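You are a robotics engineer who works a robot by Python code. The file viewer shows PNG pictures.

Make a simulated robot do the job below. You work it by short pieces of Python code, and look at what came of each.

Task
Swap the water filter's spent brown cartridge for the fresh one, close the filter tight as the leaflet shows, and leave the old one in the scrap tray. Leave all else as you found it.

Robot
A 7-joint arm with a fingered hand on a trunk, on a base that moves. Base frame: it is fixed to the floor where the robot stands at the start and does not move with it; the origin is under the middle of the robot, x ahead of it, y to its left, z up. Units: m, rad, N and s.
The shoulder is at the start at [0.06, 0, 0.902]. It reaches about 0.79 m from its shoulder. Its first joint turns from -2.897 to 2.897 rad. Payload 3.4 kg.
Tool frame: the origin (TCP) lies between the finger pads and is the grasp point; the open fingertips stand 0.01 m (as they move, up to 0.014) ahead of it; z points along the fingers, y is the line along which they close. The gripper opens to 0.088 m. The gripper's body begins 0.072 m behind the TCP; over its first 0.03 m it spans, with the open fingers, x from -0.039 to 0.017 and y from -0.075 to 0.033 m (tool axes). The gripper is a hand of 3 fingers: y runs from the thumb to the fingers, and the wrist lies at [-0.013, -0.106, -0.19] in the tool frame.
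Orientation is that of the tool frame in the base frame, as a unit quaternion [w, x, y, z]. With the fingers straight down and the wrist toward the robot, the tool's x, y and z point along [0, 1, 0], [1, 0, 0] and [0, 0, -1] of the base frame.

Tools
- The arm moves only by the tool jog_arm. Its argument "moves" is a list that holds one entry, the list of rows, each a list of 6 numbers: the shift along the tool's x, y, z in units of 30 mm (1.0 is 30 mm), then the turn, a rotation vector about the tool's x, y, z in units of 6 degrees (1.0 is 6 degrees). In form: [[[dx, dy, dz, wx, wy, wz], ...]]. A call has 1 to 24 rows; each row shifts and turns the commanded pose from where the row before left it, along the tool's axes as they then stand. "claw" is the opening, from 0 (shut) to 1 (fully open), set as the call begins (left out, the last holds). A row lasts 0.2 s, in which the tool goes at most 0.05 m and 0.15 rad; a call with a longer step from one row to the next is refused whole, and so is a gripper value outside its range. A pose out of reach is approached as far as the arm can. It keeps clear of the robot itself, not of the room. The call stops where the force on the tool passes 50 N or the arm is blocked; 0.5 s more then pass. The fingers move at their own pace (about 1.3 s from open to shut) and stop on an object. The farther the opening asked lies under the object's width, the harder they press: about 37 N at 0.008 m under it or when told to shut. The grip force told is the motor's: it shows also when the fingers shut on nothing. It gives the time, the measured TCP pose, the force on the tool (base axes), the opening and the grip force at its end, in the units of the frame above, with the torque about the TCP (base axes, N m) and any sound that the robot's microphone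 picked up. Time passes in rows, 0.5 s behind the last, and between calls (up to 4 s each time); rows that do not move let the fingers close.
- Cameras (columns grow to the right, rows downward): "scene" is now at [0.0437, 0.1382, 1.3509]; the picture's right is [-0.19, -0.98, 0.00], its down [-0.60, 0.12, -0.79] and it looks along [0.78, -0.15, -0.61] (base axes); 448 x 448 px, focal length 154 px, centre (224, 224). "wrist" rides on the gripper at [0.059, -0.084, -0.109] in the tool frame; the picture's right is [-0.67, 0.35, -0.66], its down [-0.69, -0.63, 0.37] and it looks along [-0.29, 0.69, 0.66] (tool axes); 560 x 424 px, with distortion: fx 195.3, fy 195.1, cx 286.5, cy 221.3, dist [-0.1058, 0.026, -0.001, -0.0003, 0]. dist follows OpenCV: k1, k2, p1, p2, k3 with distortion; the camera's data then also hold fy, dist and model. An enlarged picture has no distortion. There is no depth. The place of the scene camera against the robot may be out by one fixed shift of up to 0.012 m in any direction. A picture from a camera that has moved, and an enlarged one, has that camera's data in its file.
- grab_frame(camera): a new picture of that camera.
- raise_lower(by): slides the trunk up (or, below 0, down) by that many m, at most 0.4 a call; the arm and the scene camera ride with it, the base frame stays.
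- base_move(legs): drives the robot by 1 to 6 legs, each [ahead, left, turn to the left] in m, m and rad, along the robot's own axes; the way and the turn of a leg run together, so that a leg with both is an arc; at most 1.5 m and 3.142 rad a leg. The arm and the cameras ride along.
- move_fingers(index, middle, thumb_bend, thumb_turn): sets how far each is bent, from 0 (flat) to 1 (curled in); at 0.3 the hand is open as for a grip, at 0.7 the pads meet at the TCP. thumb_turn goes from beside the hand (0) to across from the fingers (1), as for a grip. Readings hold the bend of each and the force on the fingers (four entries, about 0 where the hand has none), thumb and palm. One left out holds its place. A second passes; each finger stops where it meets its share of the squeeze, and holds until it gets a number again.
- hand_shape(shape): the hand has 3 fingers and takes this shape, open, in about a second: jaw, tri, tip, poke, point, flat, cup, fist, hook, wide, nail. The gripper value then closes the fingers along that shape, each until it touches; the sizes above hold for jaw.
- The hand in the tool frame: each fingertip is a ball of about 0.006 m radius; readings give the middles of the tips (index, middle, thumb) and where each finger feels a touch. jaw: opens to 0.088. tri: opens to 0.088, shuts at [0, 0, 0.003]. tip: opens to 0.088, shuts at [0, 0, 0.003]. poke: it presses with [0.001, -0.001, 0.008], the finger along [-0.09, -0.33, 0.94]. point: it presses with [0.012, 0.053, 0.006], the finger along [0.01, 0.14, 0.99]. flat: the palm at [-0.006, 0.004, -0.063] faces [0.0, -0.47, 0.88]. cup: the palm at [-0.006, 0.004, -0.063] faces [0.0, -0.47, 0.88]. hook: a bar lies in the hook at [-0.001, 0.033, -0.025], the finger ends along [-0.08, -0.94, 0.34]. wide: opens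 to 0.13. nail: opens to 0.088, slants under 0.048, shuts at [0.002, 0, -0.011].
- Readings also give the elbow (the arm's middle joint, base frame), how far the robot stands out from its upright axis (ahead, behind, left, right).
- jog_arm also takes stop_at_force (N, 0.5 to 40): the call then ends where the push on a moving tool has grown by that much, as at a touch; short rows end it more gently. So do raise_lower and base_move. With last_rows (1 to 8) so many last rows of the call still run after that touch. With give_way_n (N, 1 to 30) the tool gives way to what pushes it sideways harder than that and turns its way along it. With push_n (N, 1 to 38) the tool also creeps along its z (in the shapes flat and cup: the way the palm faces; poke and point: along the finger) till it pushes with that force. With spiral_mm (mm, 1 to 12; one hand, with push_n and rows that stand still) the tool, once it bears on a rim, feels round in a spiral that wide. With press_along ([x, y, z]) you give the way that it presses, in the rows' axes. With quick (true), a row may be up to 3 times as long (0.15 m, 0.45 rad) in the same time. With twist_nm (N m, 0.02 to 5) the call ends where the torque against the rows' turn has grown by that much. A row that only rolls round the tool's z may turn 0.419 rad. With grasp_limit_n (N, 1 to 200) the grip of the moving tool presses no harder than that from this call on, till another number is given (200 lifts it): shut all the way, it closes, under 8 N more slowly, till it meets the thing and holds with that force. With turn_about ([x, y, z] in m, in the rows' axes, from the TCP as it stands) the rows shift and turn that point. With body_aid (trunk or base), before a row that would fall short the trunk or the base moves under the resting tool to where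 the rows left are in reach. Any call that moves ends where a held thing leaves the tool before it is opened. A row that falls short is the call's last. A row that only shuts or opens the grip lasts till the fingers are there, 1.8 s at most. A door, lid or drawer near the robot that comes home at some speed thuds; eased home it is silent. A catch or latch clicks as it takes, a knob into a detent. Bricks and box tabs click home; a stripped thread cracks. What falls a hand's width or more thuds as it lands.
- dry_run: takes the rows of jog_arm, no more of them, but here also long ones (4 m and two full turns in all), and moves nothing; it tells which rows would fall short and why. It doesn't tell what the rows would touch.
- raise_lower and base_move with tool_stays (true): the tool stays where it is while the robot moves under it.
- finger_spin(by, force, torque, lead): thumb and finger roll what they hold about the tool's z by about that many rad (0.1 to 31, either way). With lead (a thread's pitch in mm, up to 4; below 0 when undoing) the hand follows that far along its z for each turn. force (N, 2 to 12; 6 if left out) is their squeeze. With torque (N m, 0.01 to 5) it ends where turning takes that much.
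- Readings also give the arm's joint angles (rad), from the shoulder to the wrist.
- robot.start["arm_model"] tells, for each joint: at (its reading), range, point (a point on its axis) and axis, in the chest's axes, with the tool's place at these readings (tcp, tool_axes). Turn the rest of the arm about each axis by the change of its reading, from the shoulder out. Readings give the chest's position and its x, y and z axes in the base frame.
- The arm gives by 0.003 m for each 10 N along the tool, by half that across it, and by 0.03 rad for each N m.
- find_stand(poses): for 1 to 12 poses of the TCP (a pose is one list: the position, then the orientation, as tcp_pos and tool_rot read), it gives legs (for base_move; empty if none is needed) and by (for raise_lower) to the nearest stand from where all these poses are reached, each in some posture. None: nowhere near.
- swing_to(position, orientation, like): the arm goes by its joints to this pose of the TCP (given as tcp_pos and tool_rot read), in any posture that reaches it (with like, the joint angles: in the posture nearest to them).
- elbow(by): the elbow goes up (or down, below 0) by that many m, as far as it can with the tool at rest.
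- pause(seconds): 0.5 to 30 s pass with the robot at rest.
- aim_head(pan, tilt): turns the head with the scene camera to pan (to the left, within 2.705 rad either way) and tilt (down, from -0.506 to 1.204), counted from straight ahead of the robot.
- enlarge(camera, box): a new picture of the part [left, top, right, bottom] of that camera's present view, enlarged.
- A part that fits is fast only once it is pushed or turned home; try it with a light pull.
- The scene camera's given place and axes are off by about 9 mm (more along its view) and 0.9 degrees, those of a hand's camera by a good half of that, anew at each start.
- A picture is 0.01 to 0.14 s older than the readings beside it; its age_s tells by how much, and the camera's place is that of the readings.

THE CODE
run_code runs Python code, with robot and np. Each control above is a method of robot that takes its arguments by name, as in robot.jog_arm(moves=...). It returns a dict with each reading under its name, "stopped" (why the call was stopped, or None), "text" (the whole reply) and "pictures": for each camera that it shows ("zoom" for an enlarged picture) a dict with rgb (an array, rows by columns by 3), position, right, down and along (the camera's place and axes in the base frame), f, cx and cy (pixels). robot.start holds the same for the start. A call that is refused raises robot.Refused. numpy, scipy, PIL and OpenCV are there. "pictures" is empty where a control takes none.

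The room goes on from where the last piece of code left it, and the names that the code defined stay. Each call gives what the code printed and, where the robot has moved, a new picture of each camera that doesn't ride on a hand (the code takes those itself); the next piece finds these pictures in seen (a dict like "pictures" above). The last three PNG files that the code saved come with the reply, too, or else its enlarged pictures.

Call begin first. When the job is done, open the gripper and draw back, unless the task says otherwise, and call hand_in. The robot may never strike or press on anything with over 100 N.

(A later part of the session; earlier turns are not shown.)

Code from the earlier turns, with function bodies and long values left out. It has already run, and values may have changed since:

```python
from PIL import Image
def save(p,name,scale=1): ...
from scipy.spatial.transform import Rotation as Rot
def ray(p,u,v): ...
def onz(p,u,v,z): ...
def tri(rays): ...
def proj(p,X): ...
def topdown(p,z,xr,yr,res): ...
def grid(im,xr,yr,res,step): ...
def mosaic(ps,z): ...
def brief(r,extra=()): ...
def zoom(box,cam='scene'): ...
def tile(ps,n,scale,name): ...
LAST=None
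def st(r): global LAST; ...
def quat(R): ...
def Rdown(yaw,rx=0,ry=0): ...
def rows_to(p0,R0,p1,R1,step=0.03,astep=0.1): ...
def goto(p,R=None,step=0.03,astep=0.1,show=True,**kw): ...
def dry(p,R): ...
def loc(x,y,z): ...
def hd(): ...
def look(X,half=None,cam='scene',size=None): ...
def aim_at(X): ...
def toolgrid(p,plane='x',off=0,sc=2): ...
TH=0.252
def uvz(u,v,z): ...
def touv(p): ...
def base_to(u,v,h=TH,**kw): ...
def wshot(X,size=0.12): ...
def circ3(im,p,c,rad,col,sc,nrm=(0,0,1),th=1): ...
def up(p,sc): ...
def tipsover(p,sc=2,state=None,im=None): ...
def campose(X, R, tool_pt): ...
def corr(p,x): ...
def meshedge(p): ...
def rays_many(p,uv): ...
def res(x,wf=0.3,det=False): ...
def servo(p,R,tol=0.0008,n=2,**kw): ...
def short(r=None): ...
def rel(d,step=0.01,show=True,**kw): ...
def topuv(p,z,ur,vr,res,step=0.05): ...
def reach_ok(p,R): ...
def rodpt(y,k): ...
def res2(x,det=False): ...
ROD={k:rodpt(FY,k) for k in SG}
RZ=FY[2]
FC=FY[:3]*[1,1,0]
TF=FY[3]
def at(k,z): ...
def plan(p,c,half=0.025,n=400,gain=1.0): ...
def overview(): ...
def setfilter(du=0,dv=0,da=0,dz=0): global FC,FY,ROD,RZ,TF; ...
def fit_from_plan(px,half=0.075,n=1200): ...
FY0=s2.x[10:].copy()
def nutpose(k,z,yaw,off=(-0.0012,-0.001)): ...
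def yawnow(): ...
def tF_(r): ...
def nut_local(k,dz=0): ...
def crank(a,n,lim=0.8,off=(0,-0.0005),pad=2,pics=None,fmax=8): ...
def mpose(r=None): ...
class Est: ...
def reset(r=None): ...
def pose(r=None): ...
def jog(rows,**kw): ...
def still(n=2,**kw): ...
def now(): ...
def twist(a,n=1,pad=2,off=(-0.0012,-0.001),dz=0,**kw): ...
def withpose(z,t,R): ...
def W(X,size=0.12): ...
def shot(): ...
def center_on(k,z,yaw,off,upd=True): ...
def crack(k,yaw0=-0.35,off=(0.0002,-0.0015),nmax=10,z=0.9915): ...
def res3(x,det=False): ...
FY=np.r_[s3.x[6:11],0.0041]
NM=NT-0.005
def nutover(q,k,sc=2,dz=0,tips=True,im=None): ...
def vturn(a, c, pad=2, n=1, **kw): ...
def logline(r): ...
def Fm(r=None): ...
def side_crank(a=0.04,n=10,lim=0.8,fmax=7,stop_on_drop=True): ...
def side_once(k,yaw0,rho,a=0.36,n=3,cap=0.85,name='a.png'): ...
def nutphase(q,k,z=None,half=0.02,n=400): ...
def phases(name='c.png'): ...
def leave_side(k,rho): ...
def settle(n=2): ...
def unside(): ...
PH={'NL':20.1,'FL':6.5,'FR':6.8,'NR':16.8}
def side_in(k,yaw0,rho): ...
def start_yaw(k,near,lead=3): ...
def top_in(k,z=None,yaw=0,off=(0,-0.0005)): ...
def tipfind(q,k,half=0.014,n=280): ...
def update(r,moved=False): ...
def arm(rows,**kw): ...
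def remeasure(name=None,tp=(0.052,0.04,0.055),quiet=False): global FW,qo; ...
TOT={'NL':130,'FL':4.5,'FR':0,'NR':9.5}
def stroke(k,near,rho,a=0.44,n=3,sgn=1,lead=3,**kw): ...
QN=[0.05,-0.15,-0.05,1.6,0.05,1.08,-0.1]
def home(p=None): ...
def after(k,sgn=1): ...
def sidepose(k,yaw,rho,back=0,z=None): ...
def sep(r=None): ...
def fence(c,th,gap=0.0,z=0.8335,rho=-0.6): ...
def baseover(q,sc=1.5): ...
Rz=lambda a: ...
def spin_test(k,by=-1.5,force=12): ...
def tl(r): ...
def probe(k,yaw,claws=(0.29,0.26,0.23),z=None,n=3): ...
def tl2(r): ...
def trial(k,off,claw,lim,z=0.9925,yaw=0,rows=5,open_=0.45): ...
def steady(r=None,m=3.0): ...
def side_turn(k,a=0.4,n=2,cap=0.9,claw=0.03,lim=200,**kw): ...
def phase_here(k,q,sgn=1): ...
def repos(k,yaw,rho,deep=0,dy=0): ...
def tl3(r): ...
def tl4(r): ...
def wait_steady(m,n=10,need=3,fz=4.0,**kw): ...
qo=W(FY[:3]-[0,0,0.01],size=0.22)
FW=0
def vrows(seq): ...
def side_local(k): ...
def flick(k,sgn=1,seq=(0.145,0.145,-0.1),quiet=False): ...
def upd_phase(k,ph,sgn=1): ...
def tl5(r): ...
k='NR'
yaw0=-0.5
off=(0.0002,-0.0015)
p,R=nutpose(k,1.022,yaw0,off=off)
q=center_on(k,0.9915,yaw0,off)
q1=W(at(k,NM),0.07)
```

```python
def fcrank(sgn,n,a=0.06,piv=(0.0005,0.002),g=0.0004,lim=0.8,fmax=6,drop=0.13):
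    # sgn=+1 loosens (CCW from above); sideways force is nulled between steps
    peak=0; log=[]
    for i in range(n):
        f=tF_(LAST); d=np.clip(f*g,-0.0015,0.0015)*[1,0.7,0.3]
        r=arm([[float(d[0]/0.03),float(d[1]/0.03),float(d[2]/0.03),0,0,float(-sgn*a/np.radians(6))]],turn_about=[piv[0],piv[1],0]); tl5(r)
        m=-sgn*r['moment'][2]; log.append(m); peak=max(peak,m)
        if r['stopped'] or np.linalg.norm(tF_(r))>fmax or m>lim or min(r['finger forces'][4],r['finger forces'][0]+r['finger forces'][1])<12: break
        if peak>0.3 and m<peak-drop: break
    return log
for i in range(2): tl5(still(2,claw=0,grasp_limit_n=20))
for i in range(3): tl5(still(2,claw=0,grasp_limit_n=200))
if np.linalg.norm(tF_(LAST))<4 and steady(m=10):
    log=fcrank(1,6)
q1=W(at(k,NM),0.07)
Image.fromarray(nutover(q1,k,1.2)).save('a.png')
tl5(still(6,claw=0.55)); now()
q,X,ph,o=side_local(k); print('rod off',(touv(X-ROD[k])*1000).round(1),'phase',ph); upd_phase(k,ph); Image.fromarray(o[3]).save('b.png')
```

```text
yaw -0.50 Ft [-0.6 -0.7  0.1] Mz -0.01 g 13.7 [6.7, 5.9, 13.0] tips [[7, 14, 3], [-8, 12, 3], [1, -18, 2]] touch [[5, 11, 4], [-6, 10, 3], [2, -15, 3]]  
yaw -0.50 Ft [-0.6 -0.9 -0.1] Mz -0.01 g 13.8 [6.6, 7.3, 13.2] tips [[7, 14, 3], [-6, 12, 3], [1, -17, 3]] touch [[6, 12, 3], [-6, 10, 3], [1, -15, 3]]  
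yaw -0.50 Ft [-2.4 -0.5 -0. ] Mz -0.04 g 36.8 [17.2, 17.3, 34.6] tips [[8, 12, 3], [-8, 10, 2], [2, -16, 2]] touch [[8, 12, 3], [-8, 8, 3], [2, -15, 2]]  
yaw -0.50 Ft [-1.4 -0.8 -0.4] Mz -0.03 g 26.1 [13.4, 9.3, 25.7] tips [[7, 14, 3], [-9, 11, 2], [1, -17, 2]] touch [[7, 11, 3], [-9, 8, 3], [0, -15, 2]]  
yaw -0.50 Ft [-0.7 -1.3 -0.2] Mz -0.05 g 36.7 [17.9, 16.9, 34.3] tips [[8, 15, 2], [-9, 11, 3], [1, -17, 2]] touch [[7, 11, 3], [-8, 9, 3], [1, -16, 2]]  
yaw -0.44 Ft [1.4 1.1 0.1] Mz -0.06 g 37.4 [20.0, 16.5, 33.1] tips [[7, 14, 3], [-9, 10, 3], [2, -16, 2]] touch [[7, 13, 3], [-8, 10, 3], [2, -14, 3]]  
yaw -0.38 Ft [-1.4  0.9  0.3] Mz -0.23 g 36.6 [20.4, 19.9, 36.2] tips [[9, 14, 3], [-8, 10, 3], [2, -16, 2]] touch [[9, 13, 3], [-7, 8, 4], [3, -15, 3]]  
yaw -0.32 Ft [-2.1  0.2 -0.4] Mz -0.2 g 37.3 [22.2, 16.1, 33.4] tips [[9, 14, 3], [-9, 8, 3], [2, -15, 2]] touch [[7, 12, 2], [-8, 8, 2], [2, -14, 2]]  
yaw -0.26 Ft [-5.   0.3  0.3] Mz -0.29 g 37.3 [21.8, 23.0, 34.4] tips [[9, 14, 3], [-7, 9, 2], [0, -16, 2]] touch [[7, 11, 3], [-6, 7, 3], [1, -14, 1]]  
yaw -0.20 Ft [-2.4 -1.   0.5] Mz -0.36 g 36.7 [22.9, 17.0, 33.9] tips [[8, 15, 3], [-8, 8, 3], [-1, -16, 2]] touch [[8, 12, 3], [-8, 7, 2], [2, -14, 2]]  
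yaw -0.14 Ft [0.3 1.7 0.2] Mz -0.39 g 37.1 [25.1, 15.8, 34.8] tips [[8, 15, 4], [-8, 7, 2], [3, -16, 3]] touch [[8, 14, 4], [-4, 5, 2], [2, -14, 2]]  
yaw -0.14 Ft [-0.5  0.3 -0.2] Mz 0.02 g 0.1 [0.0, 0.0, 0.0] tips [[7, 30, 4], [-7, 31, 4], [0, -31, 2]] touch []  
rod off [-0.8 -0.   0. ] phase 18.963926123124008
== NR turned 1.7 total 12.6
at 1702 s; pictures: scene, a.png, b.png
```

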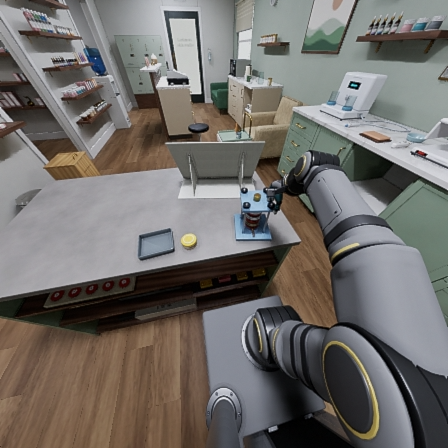

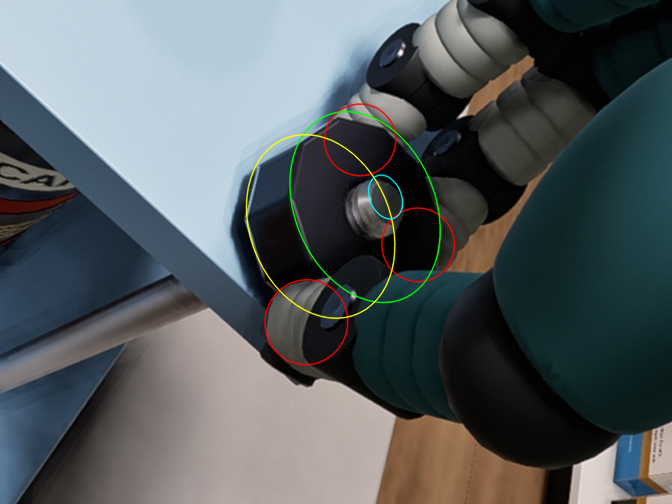

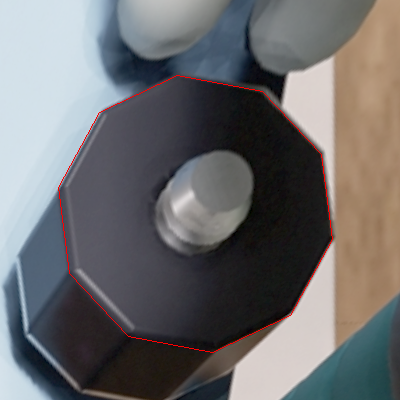

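```python
def regrip_top(k,yaw0,off=(0.0002,-0.0015),z=0.9915):
    p,R=nutpose(k,z+0.004,yaw0,off=off); goto(p,R,astep=0.12,show=False); now()
    return center_on(k,z,yaw0,off)
def pinch_top():
    for i in range(3): r=still(2,claw=0,grasp_limit_n=8)
    tl5(r)
    if not (r['finger forces'][4]>4 and r['finger forces'][0]+r['finger forces'][1]>4 and np.linalg.norm(tF_(r))<2.6): return False
    r=still(3,claw=0,grasp_limit_n=200)
    for i in range(3):
        if r['finger_force']>34: break
        r=still(1)
    tl5(r)
    return r['finger forces'][4]>25 and np.linalg.norm(tF_(r))<4
def roll(seq,**kw): return arm([[0,0,0,0,0,float(-a/np.radians(6))] for a in seq],**kw)
regrip_top(k,-0.5)
if pinch_top():
    tl5(roll([0.21,0.21]))
q1=W(at(k,NM),0.07)
Image.fromarray(nutover(q1,k,1.2)).save('a.png')
tl5(still(6,claw=0.55)); now()
q,X,ph,o=side_local(k); print('rod off',(touv(X-ROD[k])*1000).round(1),'phase',ph); upd_phase(k,ph); Image.fromarray(o[3]).save('b.png')
```

```text
rod in tool [-0.5 -2.8 -7.7] z 0.9914 vs model [-1.4 -0.1]
  rod in tool [ 1.1 -2.2 -7.3] z 0.9918 vs model [-1.  1.]
  rod in tool [ 0.1 -1.5 -7.9] z 0.9913 vs model [-1.   0.7]
yaw -0.50 Ft [-0.7 -0.2  0.2] Mz -0.05 g 8.2 [3.8, 4.6, 7.6] tips [[8, 13, 3], [-7, 13, 3], [0, -16, 3]] touch [[7, 11, 3], [-6, 10, 4], [0, -15, 3]]  
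yaw -0.50 Ft [-1.9 -0.7  0.1] Mz -0.13 g 36.9 [16.5, 15.2, 34.7] tips [[10, 12, 4], [-7, 11, 4], [2, -16, 3]] touch [[10, 11, 3], [-6, 10, 3], [1, -14, 2]]  
yaw -0.08 Ft [ 0.4 15.   5.5] Mz 0.09 g 37.3 [0.0, 0.1, 0.0] tips [[7, 3, 2], [-8, -2, -1], [15, 18, -14]] touch []  
yaw -0.08 Ft [ 4.6 14.8 -7. ] Mz -0.09 g 0.0 [0.1, 0.0, 17.7] tips [[8, 30, 3], [-8, 30, 3], [6, -8, -2]] touch [[5, -12, -3]]  
rod off [ 3. -1.  0.] phase 0.8313180167078187
== NR turned 17.9 total 30.5
at 1721 s; pictures: scene, a.png, b.png
```

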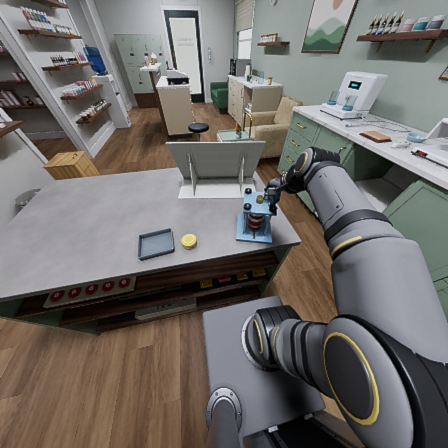

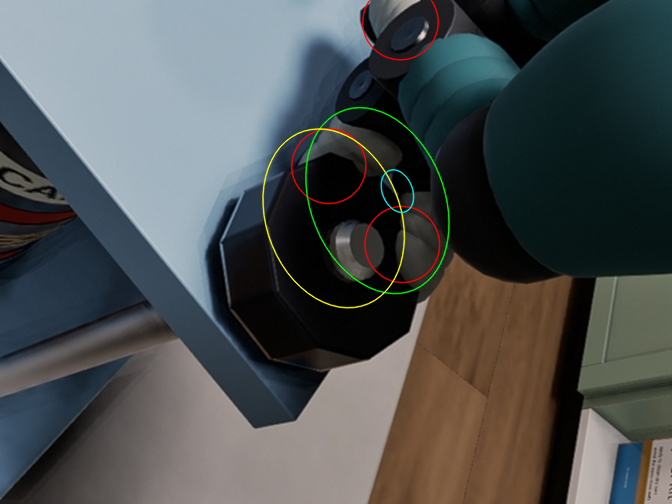

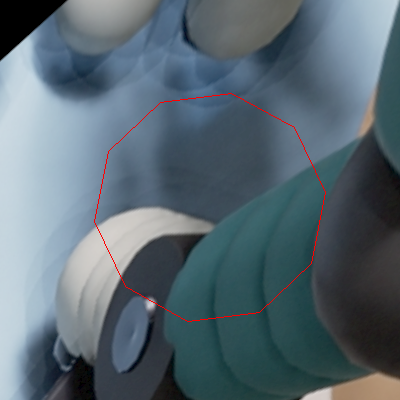

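```python
save(look(at('K',0.92),size=0.35),'a.png',1.2)
for c in [0.45,0.37,0.3,0.23,0.17,0.12]:
    r=still(3,claw=c,grasp_limit_n=5); tl5(r)
    if np.linalg.norm(tF_(r))<1.5: break
save(look(at('K',0.92),size=0.35),'b.png',1.2)
save(W(pose()[0],0.1),'c.png',1.2)
```

```text
yaw -0.08 Ft [ 4.5 15.9 -7.2] Mz -0.08 g 0.0 [0.0, 0.1, 15.9] tips [[8, 26, 3], [-7, 26, 3], [5, -4, -2]] touch [[5, -10, -2]]  
yaw -0.08 Ft [ 4.2 14.7 -6.2] Mz -0.05 g 0.0 [0.0, 0.0, 0.1] tips [[7, 21, 3], [-7, 22, 3], [5, -4, -2]] touch []  
yaw -0.08 Ft [ 3.9 11.  -5.6] Mz -0.07 g 0.2 [0.0, 0.0, 0.0] tips [[7, 19, 3], [-7, 19, 3], [5, -2, -3]] touch []  
yaw -0.08 Ft [ 3.4  7.3 -5.5] Mz -0.03 g 0.2 [0.0, 0.0, 0.0] tips [[7, 16, 3], [-8, 15, 3], [5, -2, -3]] touch []  
yaw -0.08 Ft [ 3.4  6.5 -5.8] Mz -0.01 g 0.0 [0.0, 0.0, 0.1] tips [[7, 14, 2], [-7, 13, 4], [5, -1, -2]] touch []  
yaw -0.08 Ft [ 3.9  5.9 -5.4] Mz -0.06 g 0.0 [0.0, 0.1, 0.0] tips [[8, 11, 4], [-7, 11, 4], [6, 0, -1]] touch []
at 1729 s; pictures: scene, a.png, b.png, c.png
```

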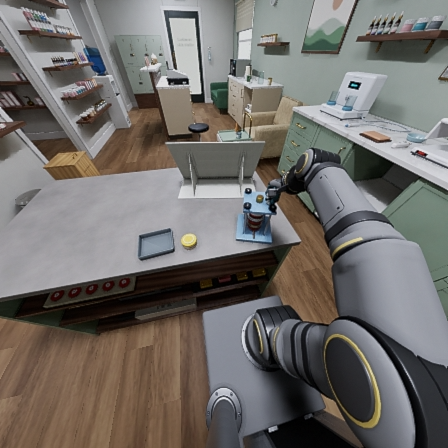

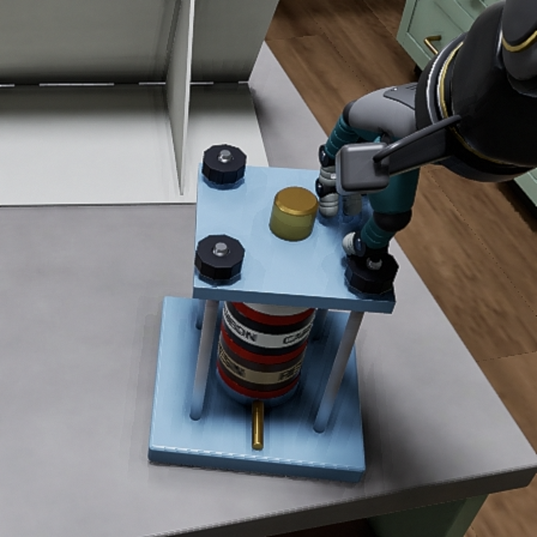

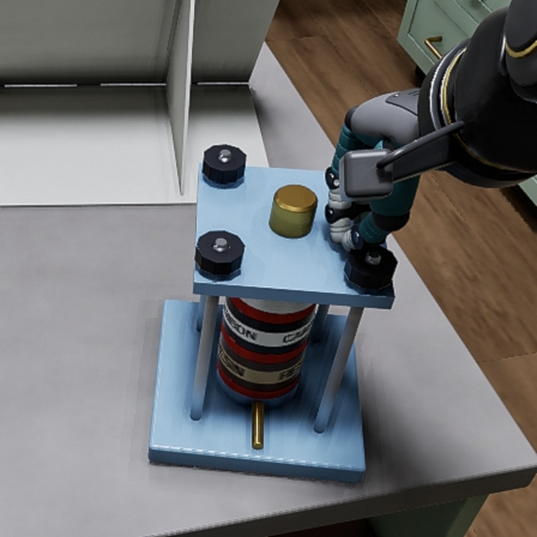

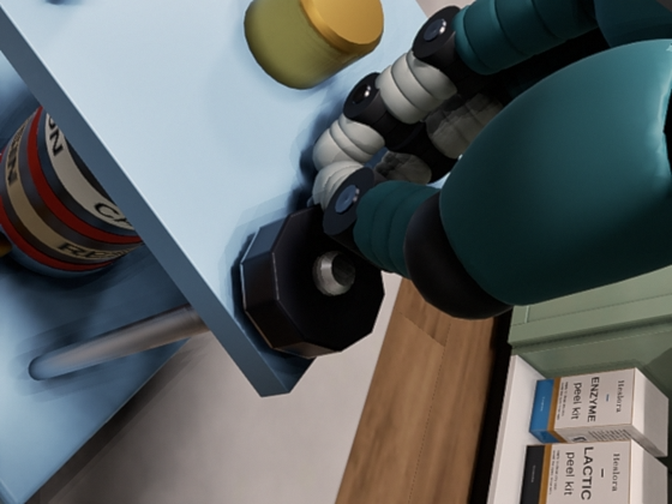

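```python
for i in range(4): r=rel([0,0,0.008],show=False); tl5(r)
still(4,claw=0.6); home()
def overview(c=None,name='a.png'):
    global qo
    R=Rdown(TH); p=campose(FY[:3]-[0,0,0.007],R,(0.052,0.04,0.055)); goto(p,R,show=False); now(); settle(1)
    qo=W(FY[:3]-[0,0,0.01],size=0.22)
    Image.fromarray(plan(qo,at('K',RZ),half=0.1,n=1000,gain=1.3)['rgb']).save(name)
overview(); print(touv(FY[:3]),TF)
save(look(at('K',0.88),size=0.45),'b.png',1.2)
```

```text
yaw -0.08 Ft [ 1.   2.8 -9.4] Mz -0.03 g 0.1 [0.0, 0.0, 5.2] tips [[8, 11, 4], [-6, 11, 3], [1, -6, 2]] touch [[1, -11, 5]]  
yaw -0.08 Ft [ 1.  7. -2.] Mz -0.02 g 0.1 [0.0, 0.0, 5.9] tips [[8, 11, 4], [-6, 11, 3], [0, -10, 3]] touch [[1, -12, 9]]  
yaw -0.08 Ft [-0.4 -0.2  1.2] Mz 0.0 g 0.2 [0.0, 0.0, 0.1] tips [[8, 11, 4], [-6, 11, 3], [-1, -15, 3]] touch []  
yaw -0.08 Ft [-0.8 -0.8  0.4] Mz 0.03 g 0.1 [0.0, 0.0, 0.0] tips [[8, 11, 4], [-6, 11, 3], [0, -12, 3]] touch []  
home [0.049, -0.241, 0.105, 1.653, -0.014, 1.087, 0.059] None
[ 0.6623 -0.1849  0.9991] 0.04766954573890056
at 1744 s; pictures: scene, a.png, b.png
```

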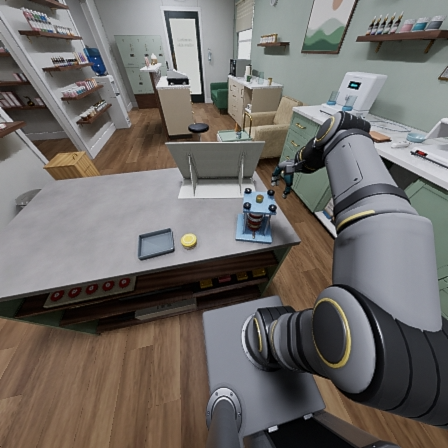

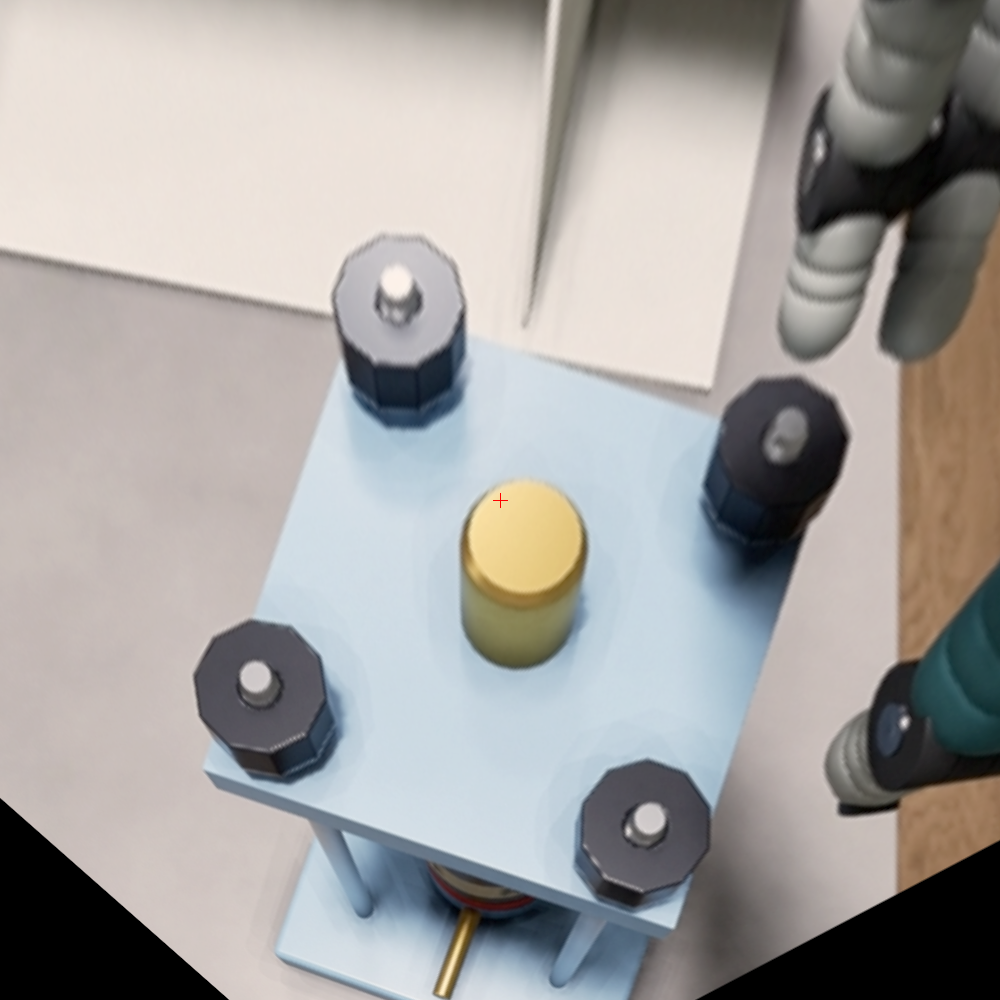

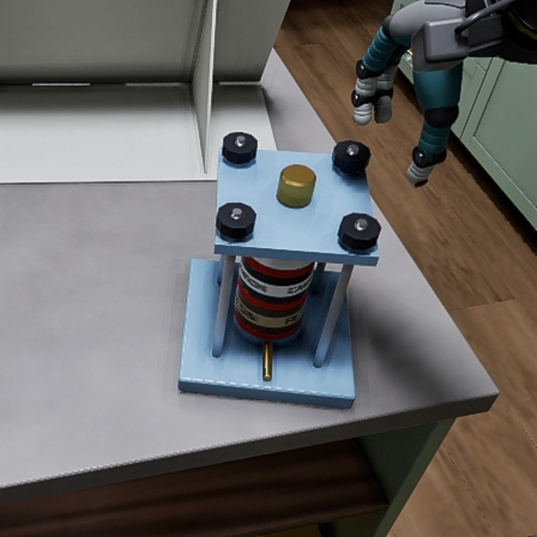

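```python
def from_plan(FL,FR,NL,NR,s=0.0002):
    global FW
    P=np.array([FL,FR,NL,NR],float); c=P.mean(0)-500; d=(P[0]+P[1]-P[2]-P[3]); e=(P[1]+P[3]-P[0]-P[2])
    a=0.5*(np.arctan2(-d[0],-d[1])+np.arctan2(-e[1],e[0])); setfilter(-c[1]*s,-c[0]*s,TH+a-TF); FW=0
from_plan((396,281),(790,423),(255,678),(650,821))
remeasure(); phases('c.png'); PH['NR']=19.0; TOT['NR']=12.6
print(touv(FY0[:3]),FY0[3])
```

```text
filter [ 0.6521 -0.1895  0.9991] -0.09119270331163548
resid mm 0.21 shift [ 0.0002 -0.0002] -0.002 filter [ 0.6523 -0.1897  0.9991] -0.09357229328802692
from start [-0.0255 -0.0149] -19.5
{'NL': (np.float64(27.9), np.float64(0.0134)), 'FL': (np.float64(33.8), np.float64(0.0137)), 'FR': (np.float64(5.4), np.float64(0.0133)), 'NR': (np.float64(18.3), np.float64(0.0133))}
[ 0.6778 -0.1748  0.9991] 0.2475073212924865
at 1747 s; pictures: scene, c.png
```

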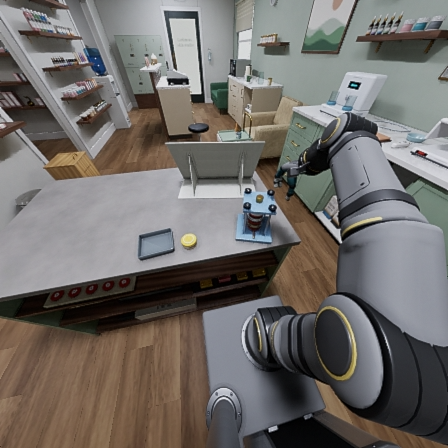

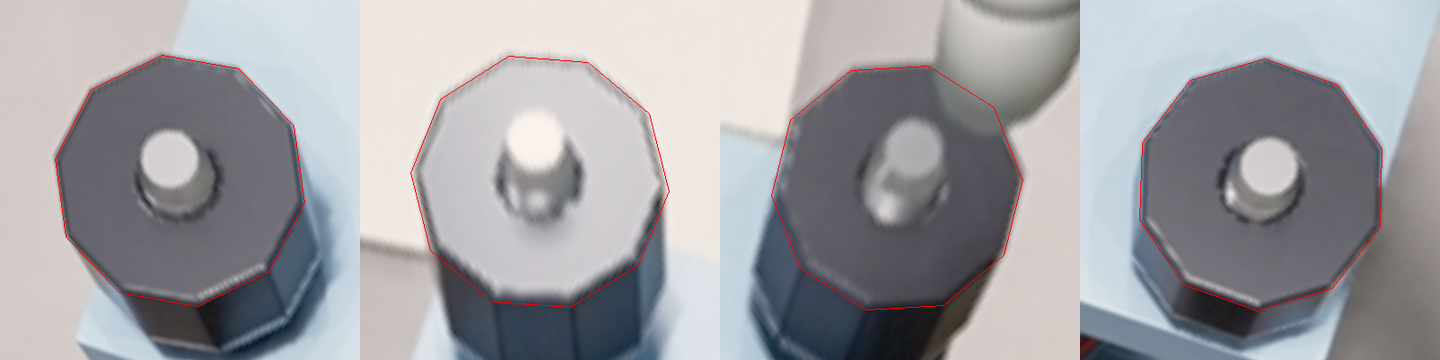

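```python
AM=robot.start['arm_model']; print(AM)
print(LAST['joint angles'],LAST['chest position'],LAST['tcp_pos'])
```

```text
{'at': [0.16074, -0.074, -0.09913, 1.37759, 0.15917, 1.21318, -0.26965], 'range': [[-2.86234, 2.86234], [-1.46608, 2.05949], [-2.56563, 2.56563], [0.03491, 2.56563], [-2.86234, 2.86234], [-2.00713, 2.00713], [-3.00197, 3.00197]], 'point': [[0.0604, -0.0003, -0.1532], [0.0604, -0.0004, 0.0003], [0.0548, 0.0005, 0.0782], [0.0746, -0.0062, 0.2625], [0.1584, -0.029, 0.3217], [0.3553, -0.0817, 0.3773], [0.3974, -0.0817, 0.3214]], 'axis': [[-0.0005, 0.0004, -1.0], [0.1601, 0.9871, 0.0004], [-0.0725, 0.0114, 0.9973], [0.2567, 0.9665, 0.0076], [0.9319, -0.2496, 0.2632], [0.2128, 0.9638, 0.1605], [0.6014, 0.0002, -0.7989]], 'slides': [False, False, False, False, False, False, False], 'tcp': [0.4611, -0.0689, 0.1874], 'tool_axes': [[0.0, 1.0, 0.0003], [1.0, 0.0, -0.0005], [-0.0005, 0.0003, -1.0]]}
[0.133, -0.298, -0.318, 1.716, 0.201, 1.133, -0.501] [0.2438, -0.0547, 0.9013] [0.6525, -0.0819, 1.0468]
at 1747 s; pictures: none, as the robot has not moved
```

```python
A0=np.array(AM['at']); AP=np.array(AM['point']); AX=np.array(AM['axis']); AX/=np.linalg.norm(AX,axis=1)[:,None]; AR=np.array(AM['range'])
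T0=np.array(AM['tcp']); R0m=Rot.from_matrix(np.array(AM['tool_axes']).T).as_matrix()
def rodr(a,t):
    Kx=np.array([[0,-a[2],a[1]],[a[2],0,-a[0]],[-a[1],a[0],0]]); return np.eye(3)+np.sin(t)*Kx+(1-np.cos(t))*Kx@Kx
def fk(q):
    M=np.eye(3); o=np.zeros(3); pts=[]; axs=[]
    for i in range(7):
        p=M@AP[i]+o; a=M@AX[i]; pts.append(p); axs.append(a)
        Ri=rodr(a,q[i]-A0[i]); M=Ri@M; o=Ri@(o-p)+p
    return M@T0+o,M@R0m,np.array(pts),np.array(axs)
def ik(p,Rm,q,it=60,qn=None):
    q=np.array(q,float); mid=AR.mean(1); hr=(AR[:,1]-AR[:,0])/2
    for i in range(it):
        t,M,pts,axs=fk(q); e=np.r_[p-t,0.3*Rot.from_matrix(Rm@M.T).as_rotvec()]
        J=np.vstack([np.cross(axs,t-pts).T,0.3*axs.T]); Ji=J.T@np.linalg.inv(J@J.T+1e-4*np.eye(6))
        x=(q-mid)/hr; g=-0.15*np.sign(x)*np.clip(np.abs(x)-0.5,0,1)**2*4
        dq=Ji@e+(np.eye(7)-Ji@J)@g; dq*=min(1,0.3/np.abs(dq).max()); q=np.clip(q+dq,AR[:,0],AR[:,1])
        if np.linalg.norm(e)<2e-4 and np.abs(dq).max()<2e-3: break
    return q,np.linalg.norm(e)
def chest_of(u,v,h=TH,z=0.9): return uvz(u,v,z),Rot.from_euler('z',h).as_matrix()
c=np.array(LAST['chest position']); Cm=np.array(LAST['chest axes']).T
t,M,_,_=fk(LAST['joint angles']); print(Cm@t+c,LAST['tcp_pos'])
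def path_margin(k,yaws,rho,u,v,h=TH,z=0.9):
    c,Cm=chest_of(u,v,h,z); q=np.array(QN); out=[]
    p,R=sidepose(k,np.radians(yaws[0]),rho); Ra=Rdown(h)
    from scipy.spatial.transform import Slerp
    sl=Slerp([0,1],Rot.concatenate([Ra,R]))
    for s in np.linspace(0,1,5): q,e=ik(Cm.T@(p-c),Cm.T@sl(s).as_matrix(),q,it=12)
    for yd in yaws:
        p,R=sidepose(k,np.radians(yd),rho); q,e=ik(Cm.T@(p-c),Cm.T@R.as_matrix(),q)
        t,M,pts,axs=fk(q); J=np.vstack([np.cross(axs,t-pts).T,0.3*axs.T])
        out.append((np.minimum(q-AR[:,0],AR[:,1]-q).min() if e<1e-3 else -1,np.linalg.svd(J)[1][-1],q.copy(),pts@Cm.T+c))
    return out
for k_,yaws in [('NR',[70,100]),('NR',[100,130]),('FR',[112,142])]:
    print(k_,yaws)
    for z in [0.9,0.8]:
      for u in [0.0,0.11,0.22]:
        print(' z',z,'u',u,[('%.2f/%.3f'%(min(o[0] for o in oo),min(o[1] for o in oo))) for oo in [path_margin(k_,yaws,-1.35,u,v,z=z) for v in [-0.5,-0.4,-0.3,-0.2,-0.1,0]]])
```

```text
[ 0.6538 -0.0817  1.0466] [0.6525, -0.0819, 1.0468]
NR [70, 100]
 z 0.9 u 0.0 ['-1.00/0.075', '0.32/0.033', '-1.00/0.038', '-1.00/0.055', '-1.00/0.082', '-1.00/0.065']
 z 0.9 u 0.11 ['0.42/0.065', '0.28/0.040', '0.14/0.060', '0.14/0.061', '0.16/0.100', '-1.00/0.099']
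 z 0.9 u 0.22 ['0.11/0.060', '-1.00/0.041', '-1.00/0.054', '-1.00/0.100', '0.01/0.118', '0.16/0.118']
 z 0.8 u 0.0 ['1.02/0.038', '0.90/0.014', '0.52/0.030', '-1.00/0.048', '-1.00/0.074', '0.02/0.026']
 z 0.8 u 0.11 ['0.67/0.036', '0.53/0.023', '0.41/0.044', '0.34/0.082', '0.30/0.106', '-1.00/0.088']
 z 0.8 u 0.22 ['0.38/0.033', '0.25/0.065', '0.16/0.082', '0.16/0.113', '0.26/0.122', '0.26/0.104']
NR [100, 130]
 z 0.9 u 0.0 ['-1.00/0.102', '0.74/0.068', '-1.00/0.086', '-1.00/0.068', '-1.00/0.011', '-1.00/0.016']
 z 0.9 u 0.11 ['0.42/0.067', '0.29/0.073', '0.17/0.104', '0.17/0.109', '-1.00/0.091', '0.06/0.038']
 z 0.9 u 0.22 ['0.11/0.068', '-1.00/0.032', '-1.00/0.113', '0.11/0.131', '0.14/0.119', '0.14/0.092']
 z 0.8 u 0.0 ['0.72/0.067', '0.64/0.071', '-1.00/0.058', '-1.00/0.029', '-1.00/0.020', '-1.00/0.009']
 z 0.8 u 0.11 ['0.46/0.055', '0.36/0.093', '0.31/0.104', '0.28/0.093', '-1.00/0.065', '-1.00/0.018']
 z 0.8 u 0.22 ['0.38/0.042', '0.25/0.086', '0.25/0.125', '0.24/0.119', '0.26/0.104', '0.06/0.066']
FR [112, 142]
 z 0.9 u 0.0 ['-1.00/0.019', '-1.00/0.012', '-1.00/0.019', '-1.00/0.009', '-1.00/0.009', '-1.00/0.019']
 z 0.9 u 0.11 ['0.61/0.082', '-1.00/0.085', '-1.00/0.075', '0.18/0.044', '-1.00/0.020', '-1.00/0.011']
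 z 0.9 u 0.22 ['0.33/0.090', '0.17/0.110', '0.16/0.114', '0.15/0.103', '-1.00/0.075', '-1.00/0.020']
 z 0.8 u 0.0 ['-1.00/0.013', '-1.00/0.009', '-1.00/0.006', '-1.00/0.019', '-1.00/0.015', '-1.00/0.015']
 z 0.8 u 0.11 ['-1.00/0.020', '-1.00/0.057', '-1.00/0.043', '-1.00/0.012', '-1.00/0.009', '-1.00/0.014']
 z 0.8 u 0.22 ['0.38/0.098', '0.32/0.104', '0.28/0.099', '0.27/0.084', '-1.00/0.035', '-1.00/0.009']
at 1747 s; pictures: none, as the robot has not moved
```

```python
for k_,yaws in [('NR',[80,110]),('FR',[112,142])]:
    for o in path_margin(k_,yaws,-1.35,0.22,-0.3,z=0.8): print(k_,o[2].round(2),[touv(x).round(2).tolist() for x in o[3][[3,5,6]]])
r=robot.aim_head(pan=-1.1,tilt=0.95); st(r)
p=robot.grab_frame(camera='scene')['pictures']['scene']; save(p,'a.png',2)
Image.fromarray(topuv(p,0.0,(-0.4,1.2),(-1.4,0.0),0.002,step=0.2)).save('b.png')
```

```text
NR [-0.76 -1.   -0.27  2.41 -0.52  0.33 -1.14] [[0.14, -0.45, 0.97], [0.4, -0.29, 1.05], [0.46, -0.25, 1.03]]
NR [-1.17 -1.18 -0.71  2.24  0.02  0.63 -2.12] [[0.21, -0.52, 0.92], [0.46, -0.38, 1.05], [0.5, -0.32, 1.03]]
FR [-1.44 -1.12 -0.97  1.96 -0.03  0.72 -2.27] [[0.28, -0.53, 0.93], [0.55, -0.41, 1.05], [0.58, -0.35, 1.03]]
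FR [-1.84 -1.18 -1.16  1.49  0.08  1.32 -2.53] [[0.37, -0.52, 0.91], [0.65, -0.45, 1.05], [0.65, -0.39, 1.03]]
at 1749 s; pictures: scene, a.png, b.png
```

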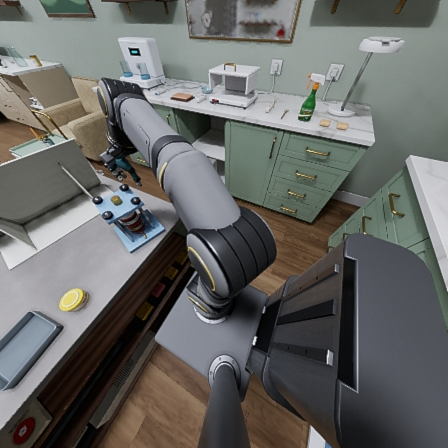

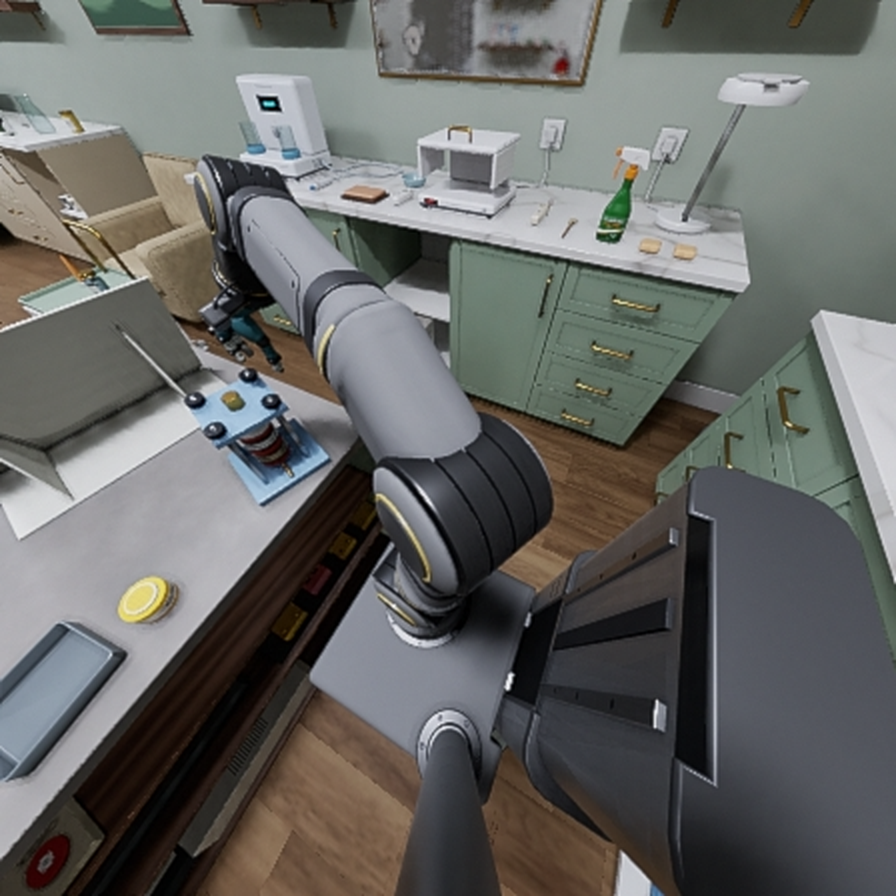

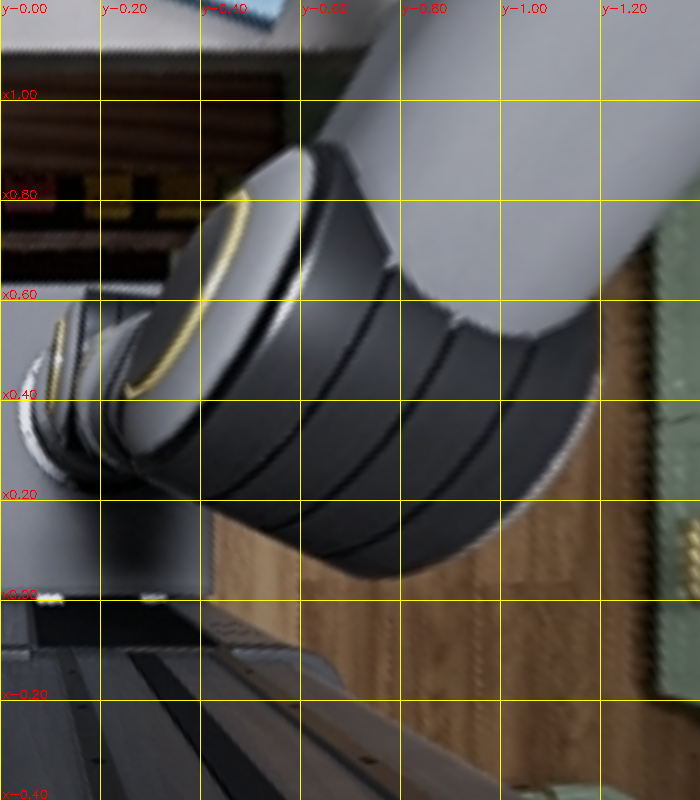

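```python
for hd in [45,70,90]:
  for (u,v) in [(0.25,-0.55),(0.3,-0.65),(0.4,-0.7),(0.5,-0.7),(0.6,-0.7)]:
    s=''
    for z in [0.9,0.82]:
      for k_,yaws in [('NR',[75,105]),('NR',[110,140]),('FR',[112,142])]:
        oo=path_margin(k_,yaws,-1.35,u,v,h=TH+np.radians(hd),z=z); s+=' %5.2f/%.3f'%(min(o[0] for o in oo),min(o[1] for o in oo))
      s+=' |'
    print(hd,u,v,s)
oo=path_margin('NL',[0,30],-1.35,0.223,-0.116); print([(o[0].round(2),o[1].round(3),o[2].round(2)) for o in oo])
```

```text
45 0.25 -0.55   0.09/0.061  0.10/0.043  0.17/0.090 |  0.30/0.018  0.31/0.064  0.30/0.096 |
45 0.3 -0.65   0.28/0.048  0.26/0.037  0.34/0.046 |  0.47/0.024  0.45/0.020  0.39/0.048 |
45 0.4 -0.7   0.38/0.069  0.26/0.054  0.29/0.026 |  0.57/0.063  0.46/0.042  0.48/0.018 |
45 0.5 -0.7   0.44/0.102  0.17/0.062  0.15/0.048 |  0.48/0.100  0.37/0.021  0.36/0.035 |
45 0.6 -0.7   0.44/0.096  0.22/0.047  0.07/0.058 |  0.40/0.080  0.42/0.021  0.28/0.018 |
70 0.25 -0.55   0.12/0.060  0.13/0.068 -1.00/0.077 |  0.33/0.025  0.32/0.074  0.29/0.104 |
70 0.3 -0.65   0.26/0.054  0.25/0.047  0.23/0.070 |  0.46/0.025  0.45/0.027  0.39/0.061 |
70 0.4 -0.7   0.33/0.065  0.26/0.051  0.28/0.062 |  0.52/0.061  0.46/0.037  0.47/0.023 |
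70 0.5 -0.7   0.36/0.096  0.13/0.064  0.15/0.045 |  0.52/0.096  0.34/0.018  0.35/0.027 |
70 0.6 -0.7   0.43/0.107  0.15/0.050  0.03/0.057 |  0.39/0.093  0.35/0.021  0.25/0.027 |
90 0.25 -0.55   0.17/0.060  0.18/0.074 -1.00/0.079 |  0.37/0.022  0.32/0.078 -1.00/0.019 |
90 0.3 -0.65   0.29/0.067  0.28/0.039 -1.00/0.056 |  0.49/0.030  0.45/0.030  0.36/0.071 |
90 0.4 -0.7   0.33/0.063  0.29/0.046  0.30/0.038 |  0.52/0.062  0.48/0.032  0.47/0.025 |
90 0.5 -0.7   0.33/0.091  0.13/0.062  0.17/0.061 |  0.52/0.090  0.34/0.020  0.37/0.019 |
90 0.6 -0.7   0.46/0.111  0.12/0.053  0.03/0.052 |  0.42/0.098  0.33/0.020  0.25/0.032 |
[(np.float64(0.37), np.float64(0.072), array([ 0.44, -0.24,  0.96,  2.19, -1.3 ,  1.27,  0.58])), (np.float64(0.0), np.float64(0.052), array([ 0.23, -0.73,  0.55,  2.56, -1.44,  0.47,  0.5 ]))]
at 1749 s; pictures: none, as the robot has not moved
```

```python
st(robot.aim_head(pan=0.0,tilt=0.8))
robot.hand_shape(shape='jaw'); still(2,claw=1)
goto(uvz(0.66,-0.12,1.17),Rdown(TH),show=False)
base_to(0.215,-0.30); reset()
r=st(robot.raise_lower(by=-0.085)); reset(r); short(r); print(r['chest position'],r['joint angles'])
p,R=fence(FC,TF+np.pi/2,gap=0.02,z=0.832); pre=p+uvz(-0.04,0,0.22)
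t,R0=pose()
rows=rows_to(t,R0,pre,R,0.2,0.3)+rows_to(pre,R,p+uvz(-0.02,0,0),R,0.1,0.3)+rows_to(p+uvz(-0.02,0,0),R,p+uvz(0.05,0,0),R,0.1,0.3)
print(touv(p),len(rows),robot.dry_run(moves=[rows])['text'])
```

```text
time_s 1756.0 | tcp_pos [0.7084, -0.1341, 1.1722] | tool_rot [0.001, 0.613, 0.79, -0.001] | ft_force [-0.4, -0.8, -1.0] | moment [0.02, 0.05, 0.01] | finger_gap 0.0789 | finger_force 0.2 | robot x, y, heading [0.2799, -0.2356, 0.245] | stopped: None
base uv [ 0.2123 -0.2979  0.    ]
t1758 uvz [ 0.6505 -0.3071  1.0876] rot [ 0.    -0.003  0.001] F [0.3, 0.1, -0.1] M [0.01, -0.01, -0.01] gap 0.0789 grip 0.1 ff [0.0, 0.0, 0.0, 0.0, 0.1, 0.1]
[0.2817, -0.2343, 0.8163] [0.003, -0.005, -0.066, 0.99, 0.042, 1.515, -0.063]
[ 0.5575 -0.156   0.832 ] 9 every row is in reach
fingertips at the last pose, as now bent (base frame): [[0.626, 0.05, 0.826], [0.638, 0.051, 0.833], [0.628, -0.049, 0.83]]
at 1758 s; pictures: scene
```

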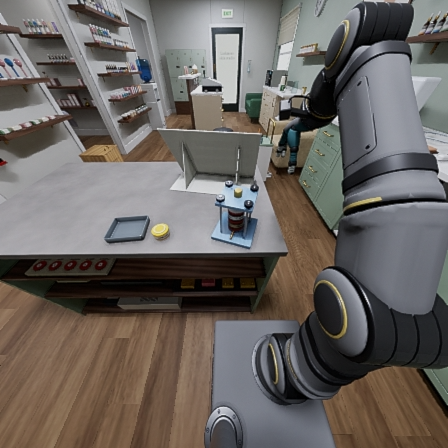

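```python
p,R=fence(FC,TF+np.pi/2,gap=0.02,z=0.833); fwd=np.array([np.cos(TF),np.sin(TF),0])
pre=p-0.03*fwd+[0,0,0.23]
goto(pre,R,show=False); goto(p-0.01*fwd+[0,0,0.03],R,show=False); now(); settle(1)
r=goto(p,R,step=0.005,stop_at_force=4,show=False); short(r)
save(look(at('K',0.87),size=0.35),'a.png',1.2); save(W(pose()[0],0.16),'b.png',1.2)
```

```text
t1772 uvz [ 0.5571 -0.1565  0.8328] rot [-0.389 -0.512 -1.264] F [-1.0, 0.0, -0.9] M [-0.01, 0.04, 0.02] gap 0.0789 grip 0.1 ff [0.1, 0.1, 0.0, 0.0, 0.0, 0.0]
at 1772 s; pictures: scene, a.png, b.png
```

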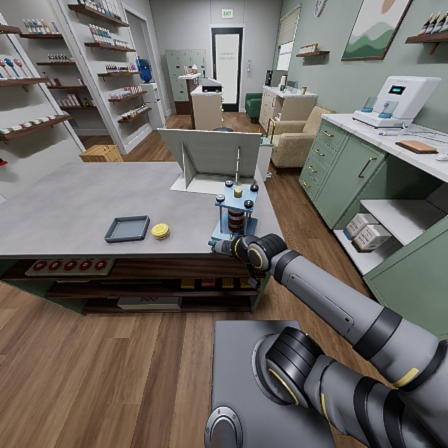

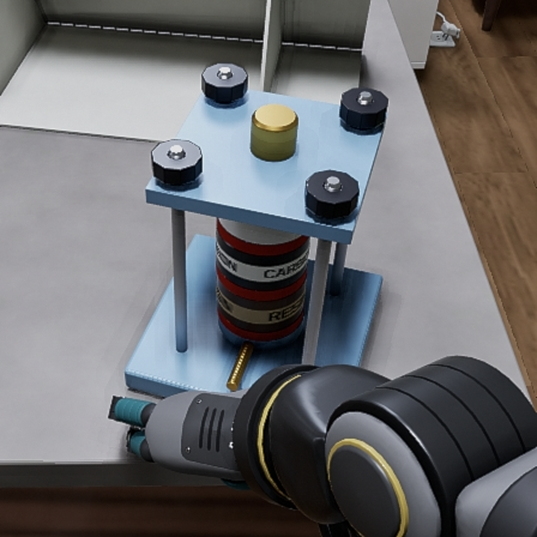

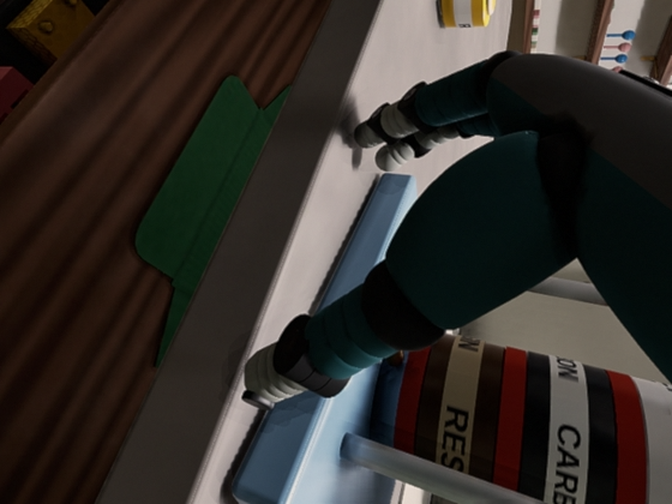

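```python
for i in range(6):
    r=rel(fwd*0.009,step=0.003,show=False); tl(r)
    if r['stopped'] or np.linalg.norm(Fm(r))>30: break
rel(-fwd*0.035,step=0.01,show=False); rel(-fwd*0.02+[0,0,0.23],step=0.03,show=False)
setfilter(*touv(fwd*0.027)[:2])
goto(uvz(0.62,-0.25,1.07),Rdown(TH),show=False)
overview()
```

```text
F [-0.2  0.  -0.1] grip 0.1 gap 0.0789 [0.1, 0.1, 0.1] tips [[5.0, 49.0, 2.0], [0.0, -50.0, 1.0]] touch [] 
F [-0.4  0.4  0.2] grip 0.1 gap 0.0789 [0.1, 0.6, 0.0] tips [[5.0, 49.0, 2.0], [0.0, -50.0, 1.0]] touch ['-', [-13.0, 52.0, 9.0], '-'] 
F [-15.4   3.7   4.1] grip 0.0 gap 0.0796 [0.0, 10.0, 6.3] tips [[5.0, 49.0, 2.0], [4.0, -52.0, 1.0]] touch ['-', [-9.0, 53.0, 9.0], [1.0, -57.0, 6.0]] 
F [-19.7   6.9  -3.3] grip 0.0 gap 0.078 [0.0, 9.7, 10.7] tips [[5.0, 49.0, 2.0], [3.0, -46.0, 2.0]] touch ['-', [-13.0, 55.0, 9.0], [-1.0, -52.0, 7.0]] 
F [-21.1   8.4   1.8] grip 0.1 gap 0.0749 [0.1, 13.2, 10.2] tips [[5.0, 49.0, 2.0], [4.0, -47.0, 0.0]] touch ['-', [-13.0, 51.0, 10.0], [-0.0, -50.0, 7.0]] 
F [-17.6   6.9  -0.3] grip 0.0 gap 0.0745 [0.0, 11.3, 11.7] tips [[5.0, 49.0, 2.0], [5.0, -47.0, -0.0]] touch ['-', [-13.0, 52.0, 8.0], [1.0, -50.0, 7.0]] 
filter [ 0.6777 -0.1989  0.9991] -0.09357229328802692
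at 1794 s; pictures: scene, a.png
```

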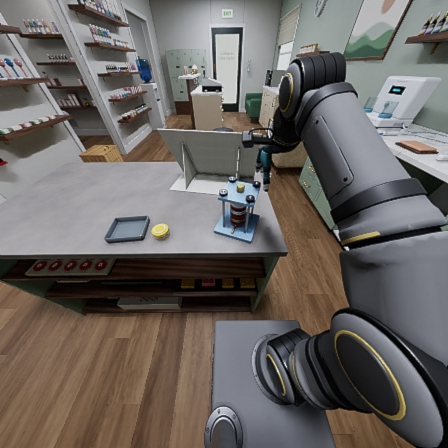

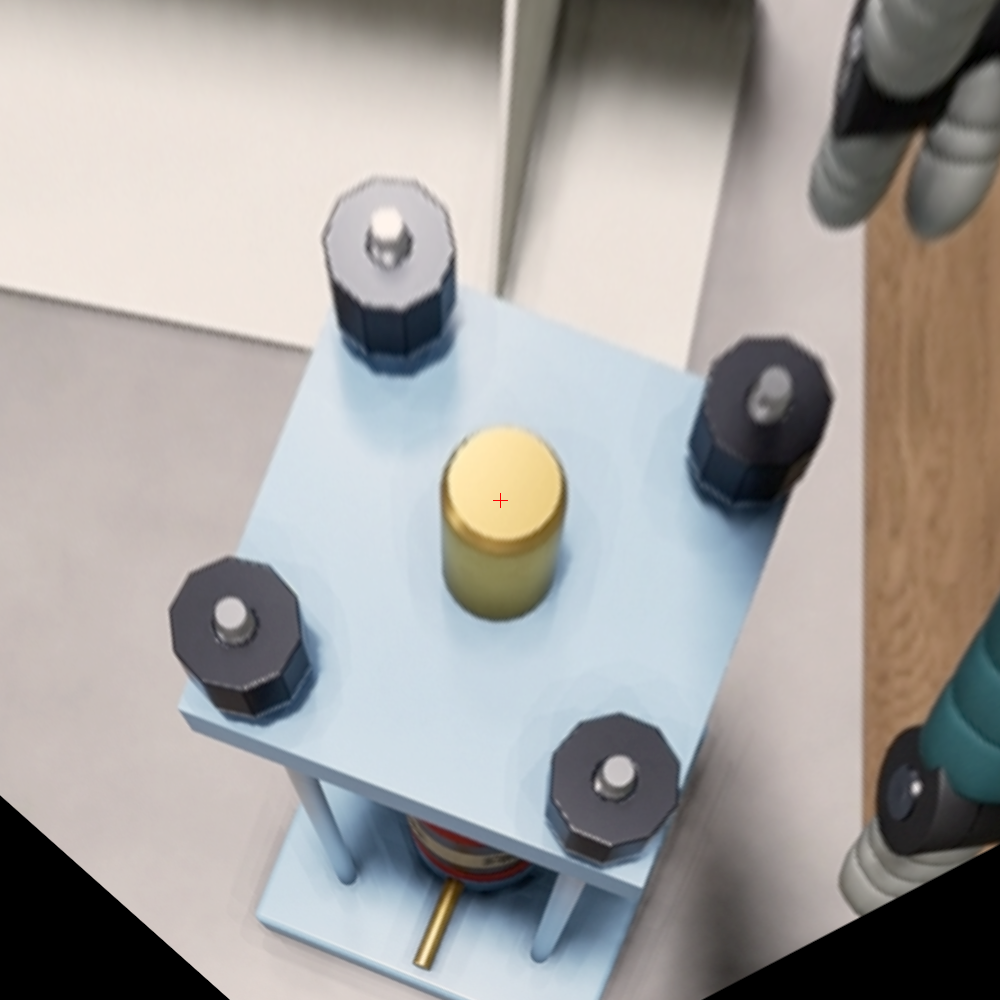

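```python
from_plan((385,222),(774,381),(231,612),(619,771)); remeasure(); phases('c.png')
robot.hand_shape(shape='tip'); still(3,claw=0.5)
k='NR'; PH[k]=19.0; y0=start_yaw(k,92,3); print('yaw',np.degrees(y0))
def side_path_ok(k,y0,rho,a=0.45):
    p,R=sidepose(k,y0,rho,back=0.07); pre=p.copy(); pre[2]=1.045
    p1,R1=sidepose(k,y0,rho); p2,R2=sidepose(k,y0+a,rho); t,R0=pose()
    rows=rows_to(t,R0,pre,R0,0.2,0.3)+rows_to(pre,R0,pre,R,0.2,0.3)+rows_to(pre,R,p,R,0.2,0.3)+rows_to(p,R,p1,R1,0.2,0.3)+rows_to(p1,R1,p2,R2,0.2,0.3)
    tx=robot.dry_run(moves=[rows])['text']; print(len(rows),tx.split('\n')[0]); return tx.startswith('every')
if side_path_ok(k,y0,-1.38):
    q0=side_in(k,y0,-1.38)
    Image.fromarray(nutover(q0,k,1.2)).save('a.png'); save(look(at(k,NM),size=0.2),'b.png',1.2); print(LAST['joint angles'])
```

```text
filter [ 0.6784 -0.1993  0.9991] -0.13082769254453835
resid mm 0.23 shift [-0.     -0.0003] -0.001 filter [ 0.6784 -0.1996  0.9991] -0.13158623603632214
from start [ 0.0005 -0.0248] -21.7
{'NL': (np.float64(27.5), np.float64(0.0133)), 'FL': (np.float64(34.2), np.float64(0.0136)), 'FR': (np.float64(4.7), np.float64(0.0132)), 'NR': (np.float64(17.7), np.float64(0.0133))}
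yaw 90.02212759580974
12 every row is in reach
t1820 uvz [ 0.6215 -0.2225  0.9921] rot [-1.067 -1.068 -1.293] F [-0.9, 0.8, 0.0] M [0.0, 0.01, 0.02] gap 0.0438 grip 0.0 ff [0.0, 0.0, 0.0, 0.0, 0.0, 0.0]
   >> mean force: [-0.09, -0.15, -0.17]
[-1.262, -1.21, -0.651, 2.382, -1.0, 0.44, -1.091]
at 1821 s; pictures: scene, c.png, a.png, b.png
```

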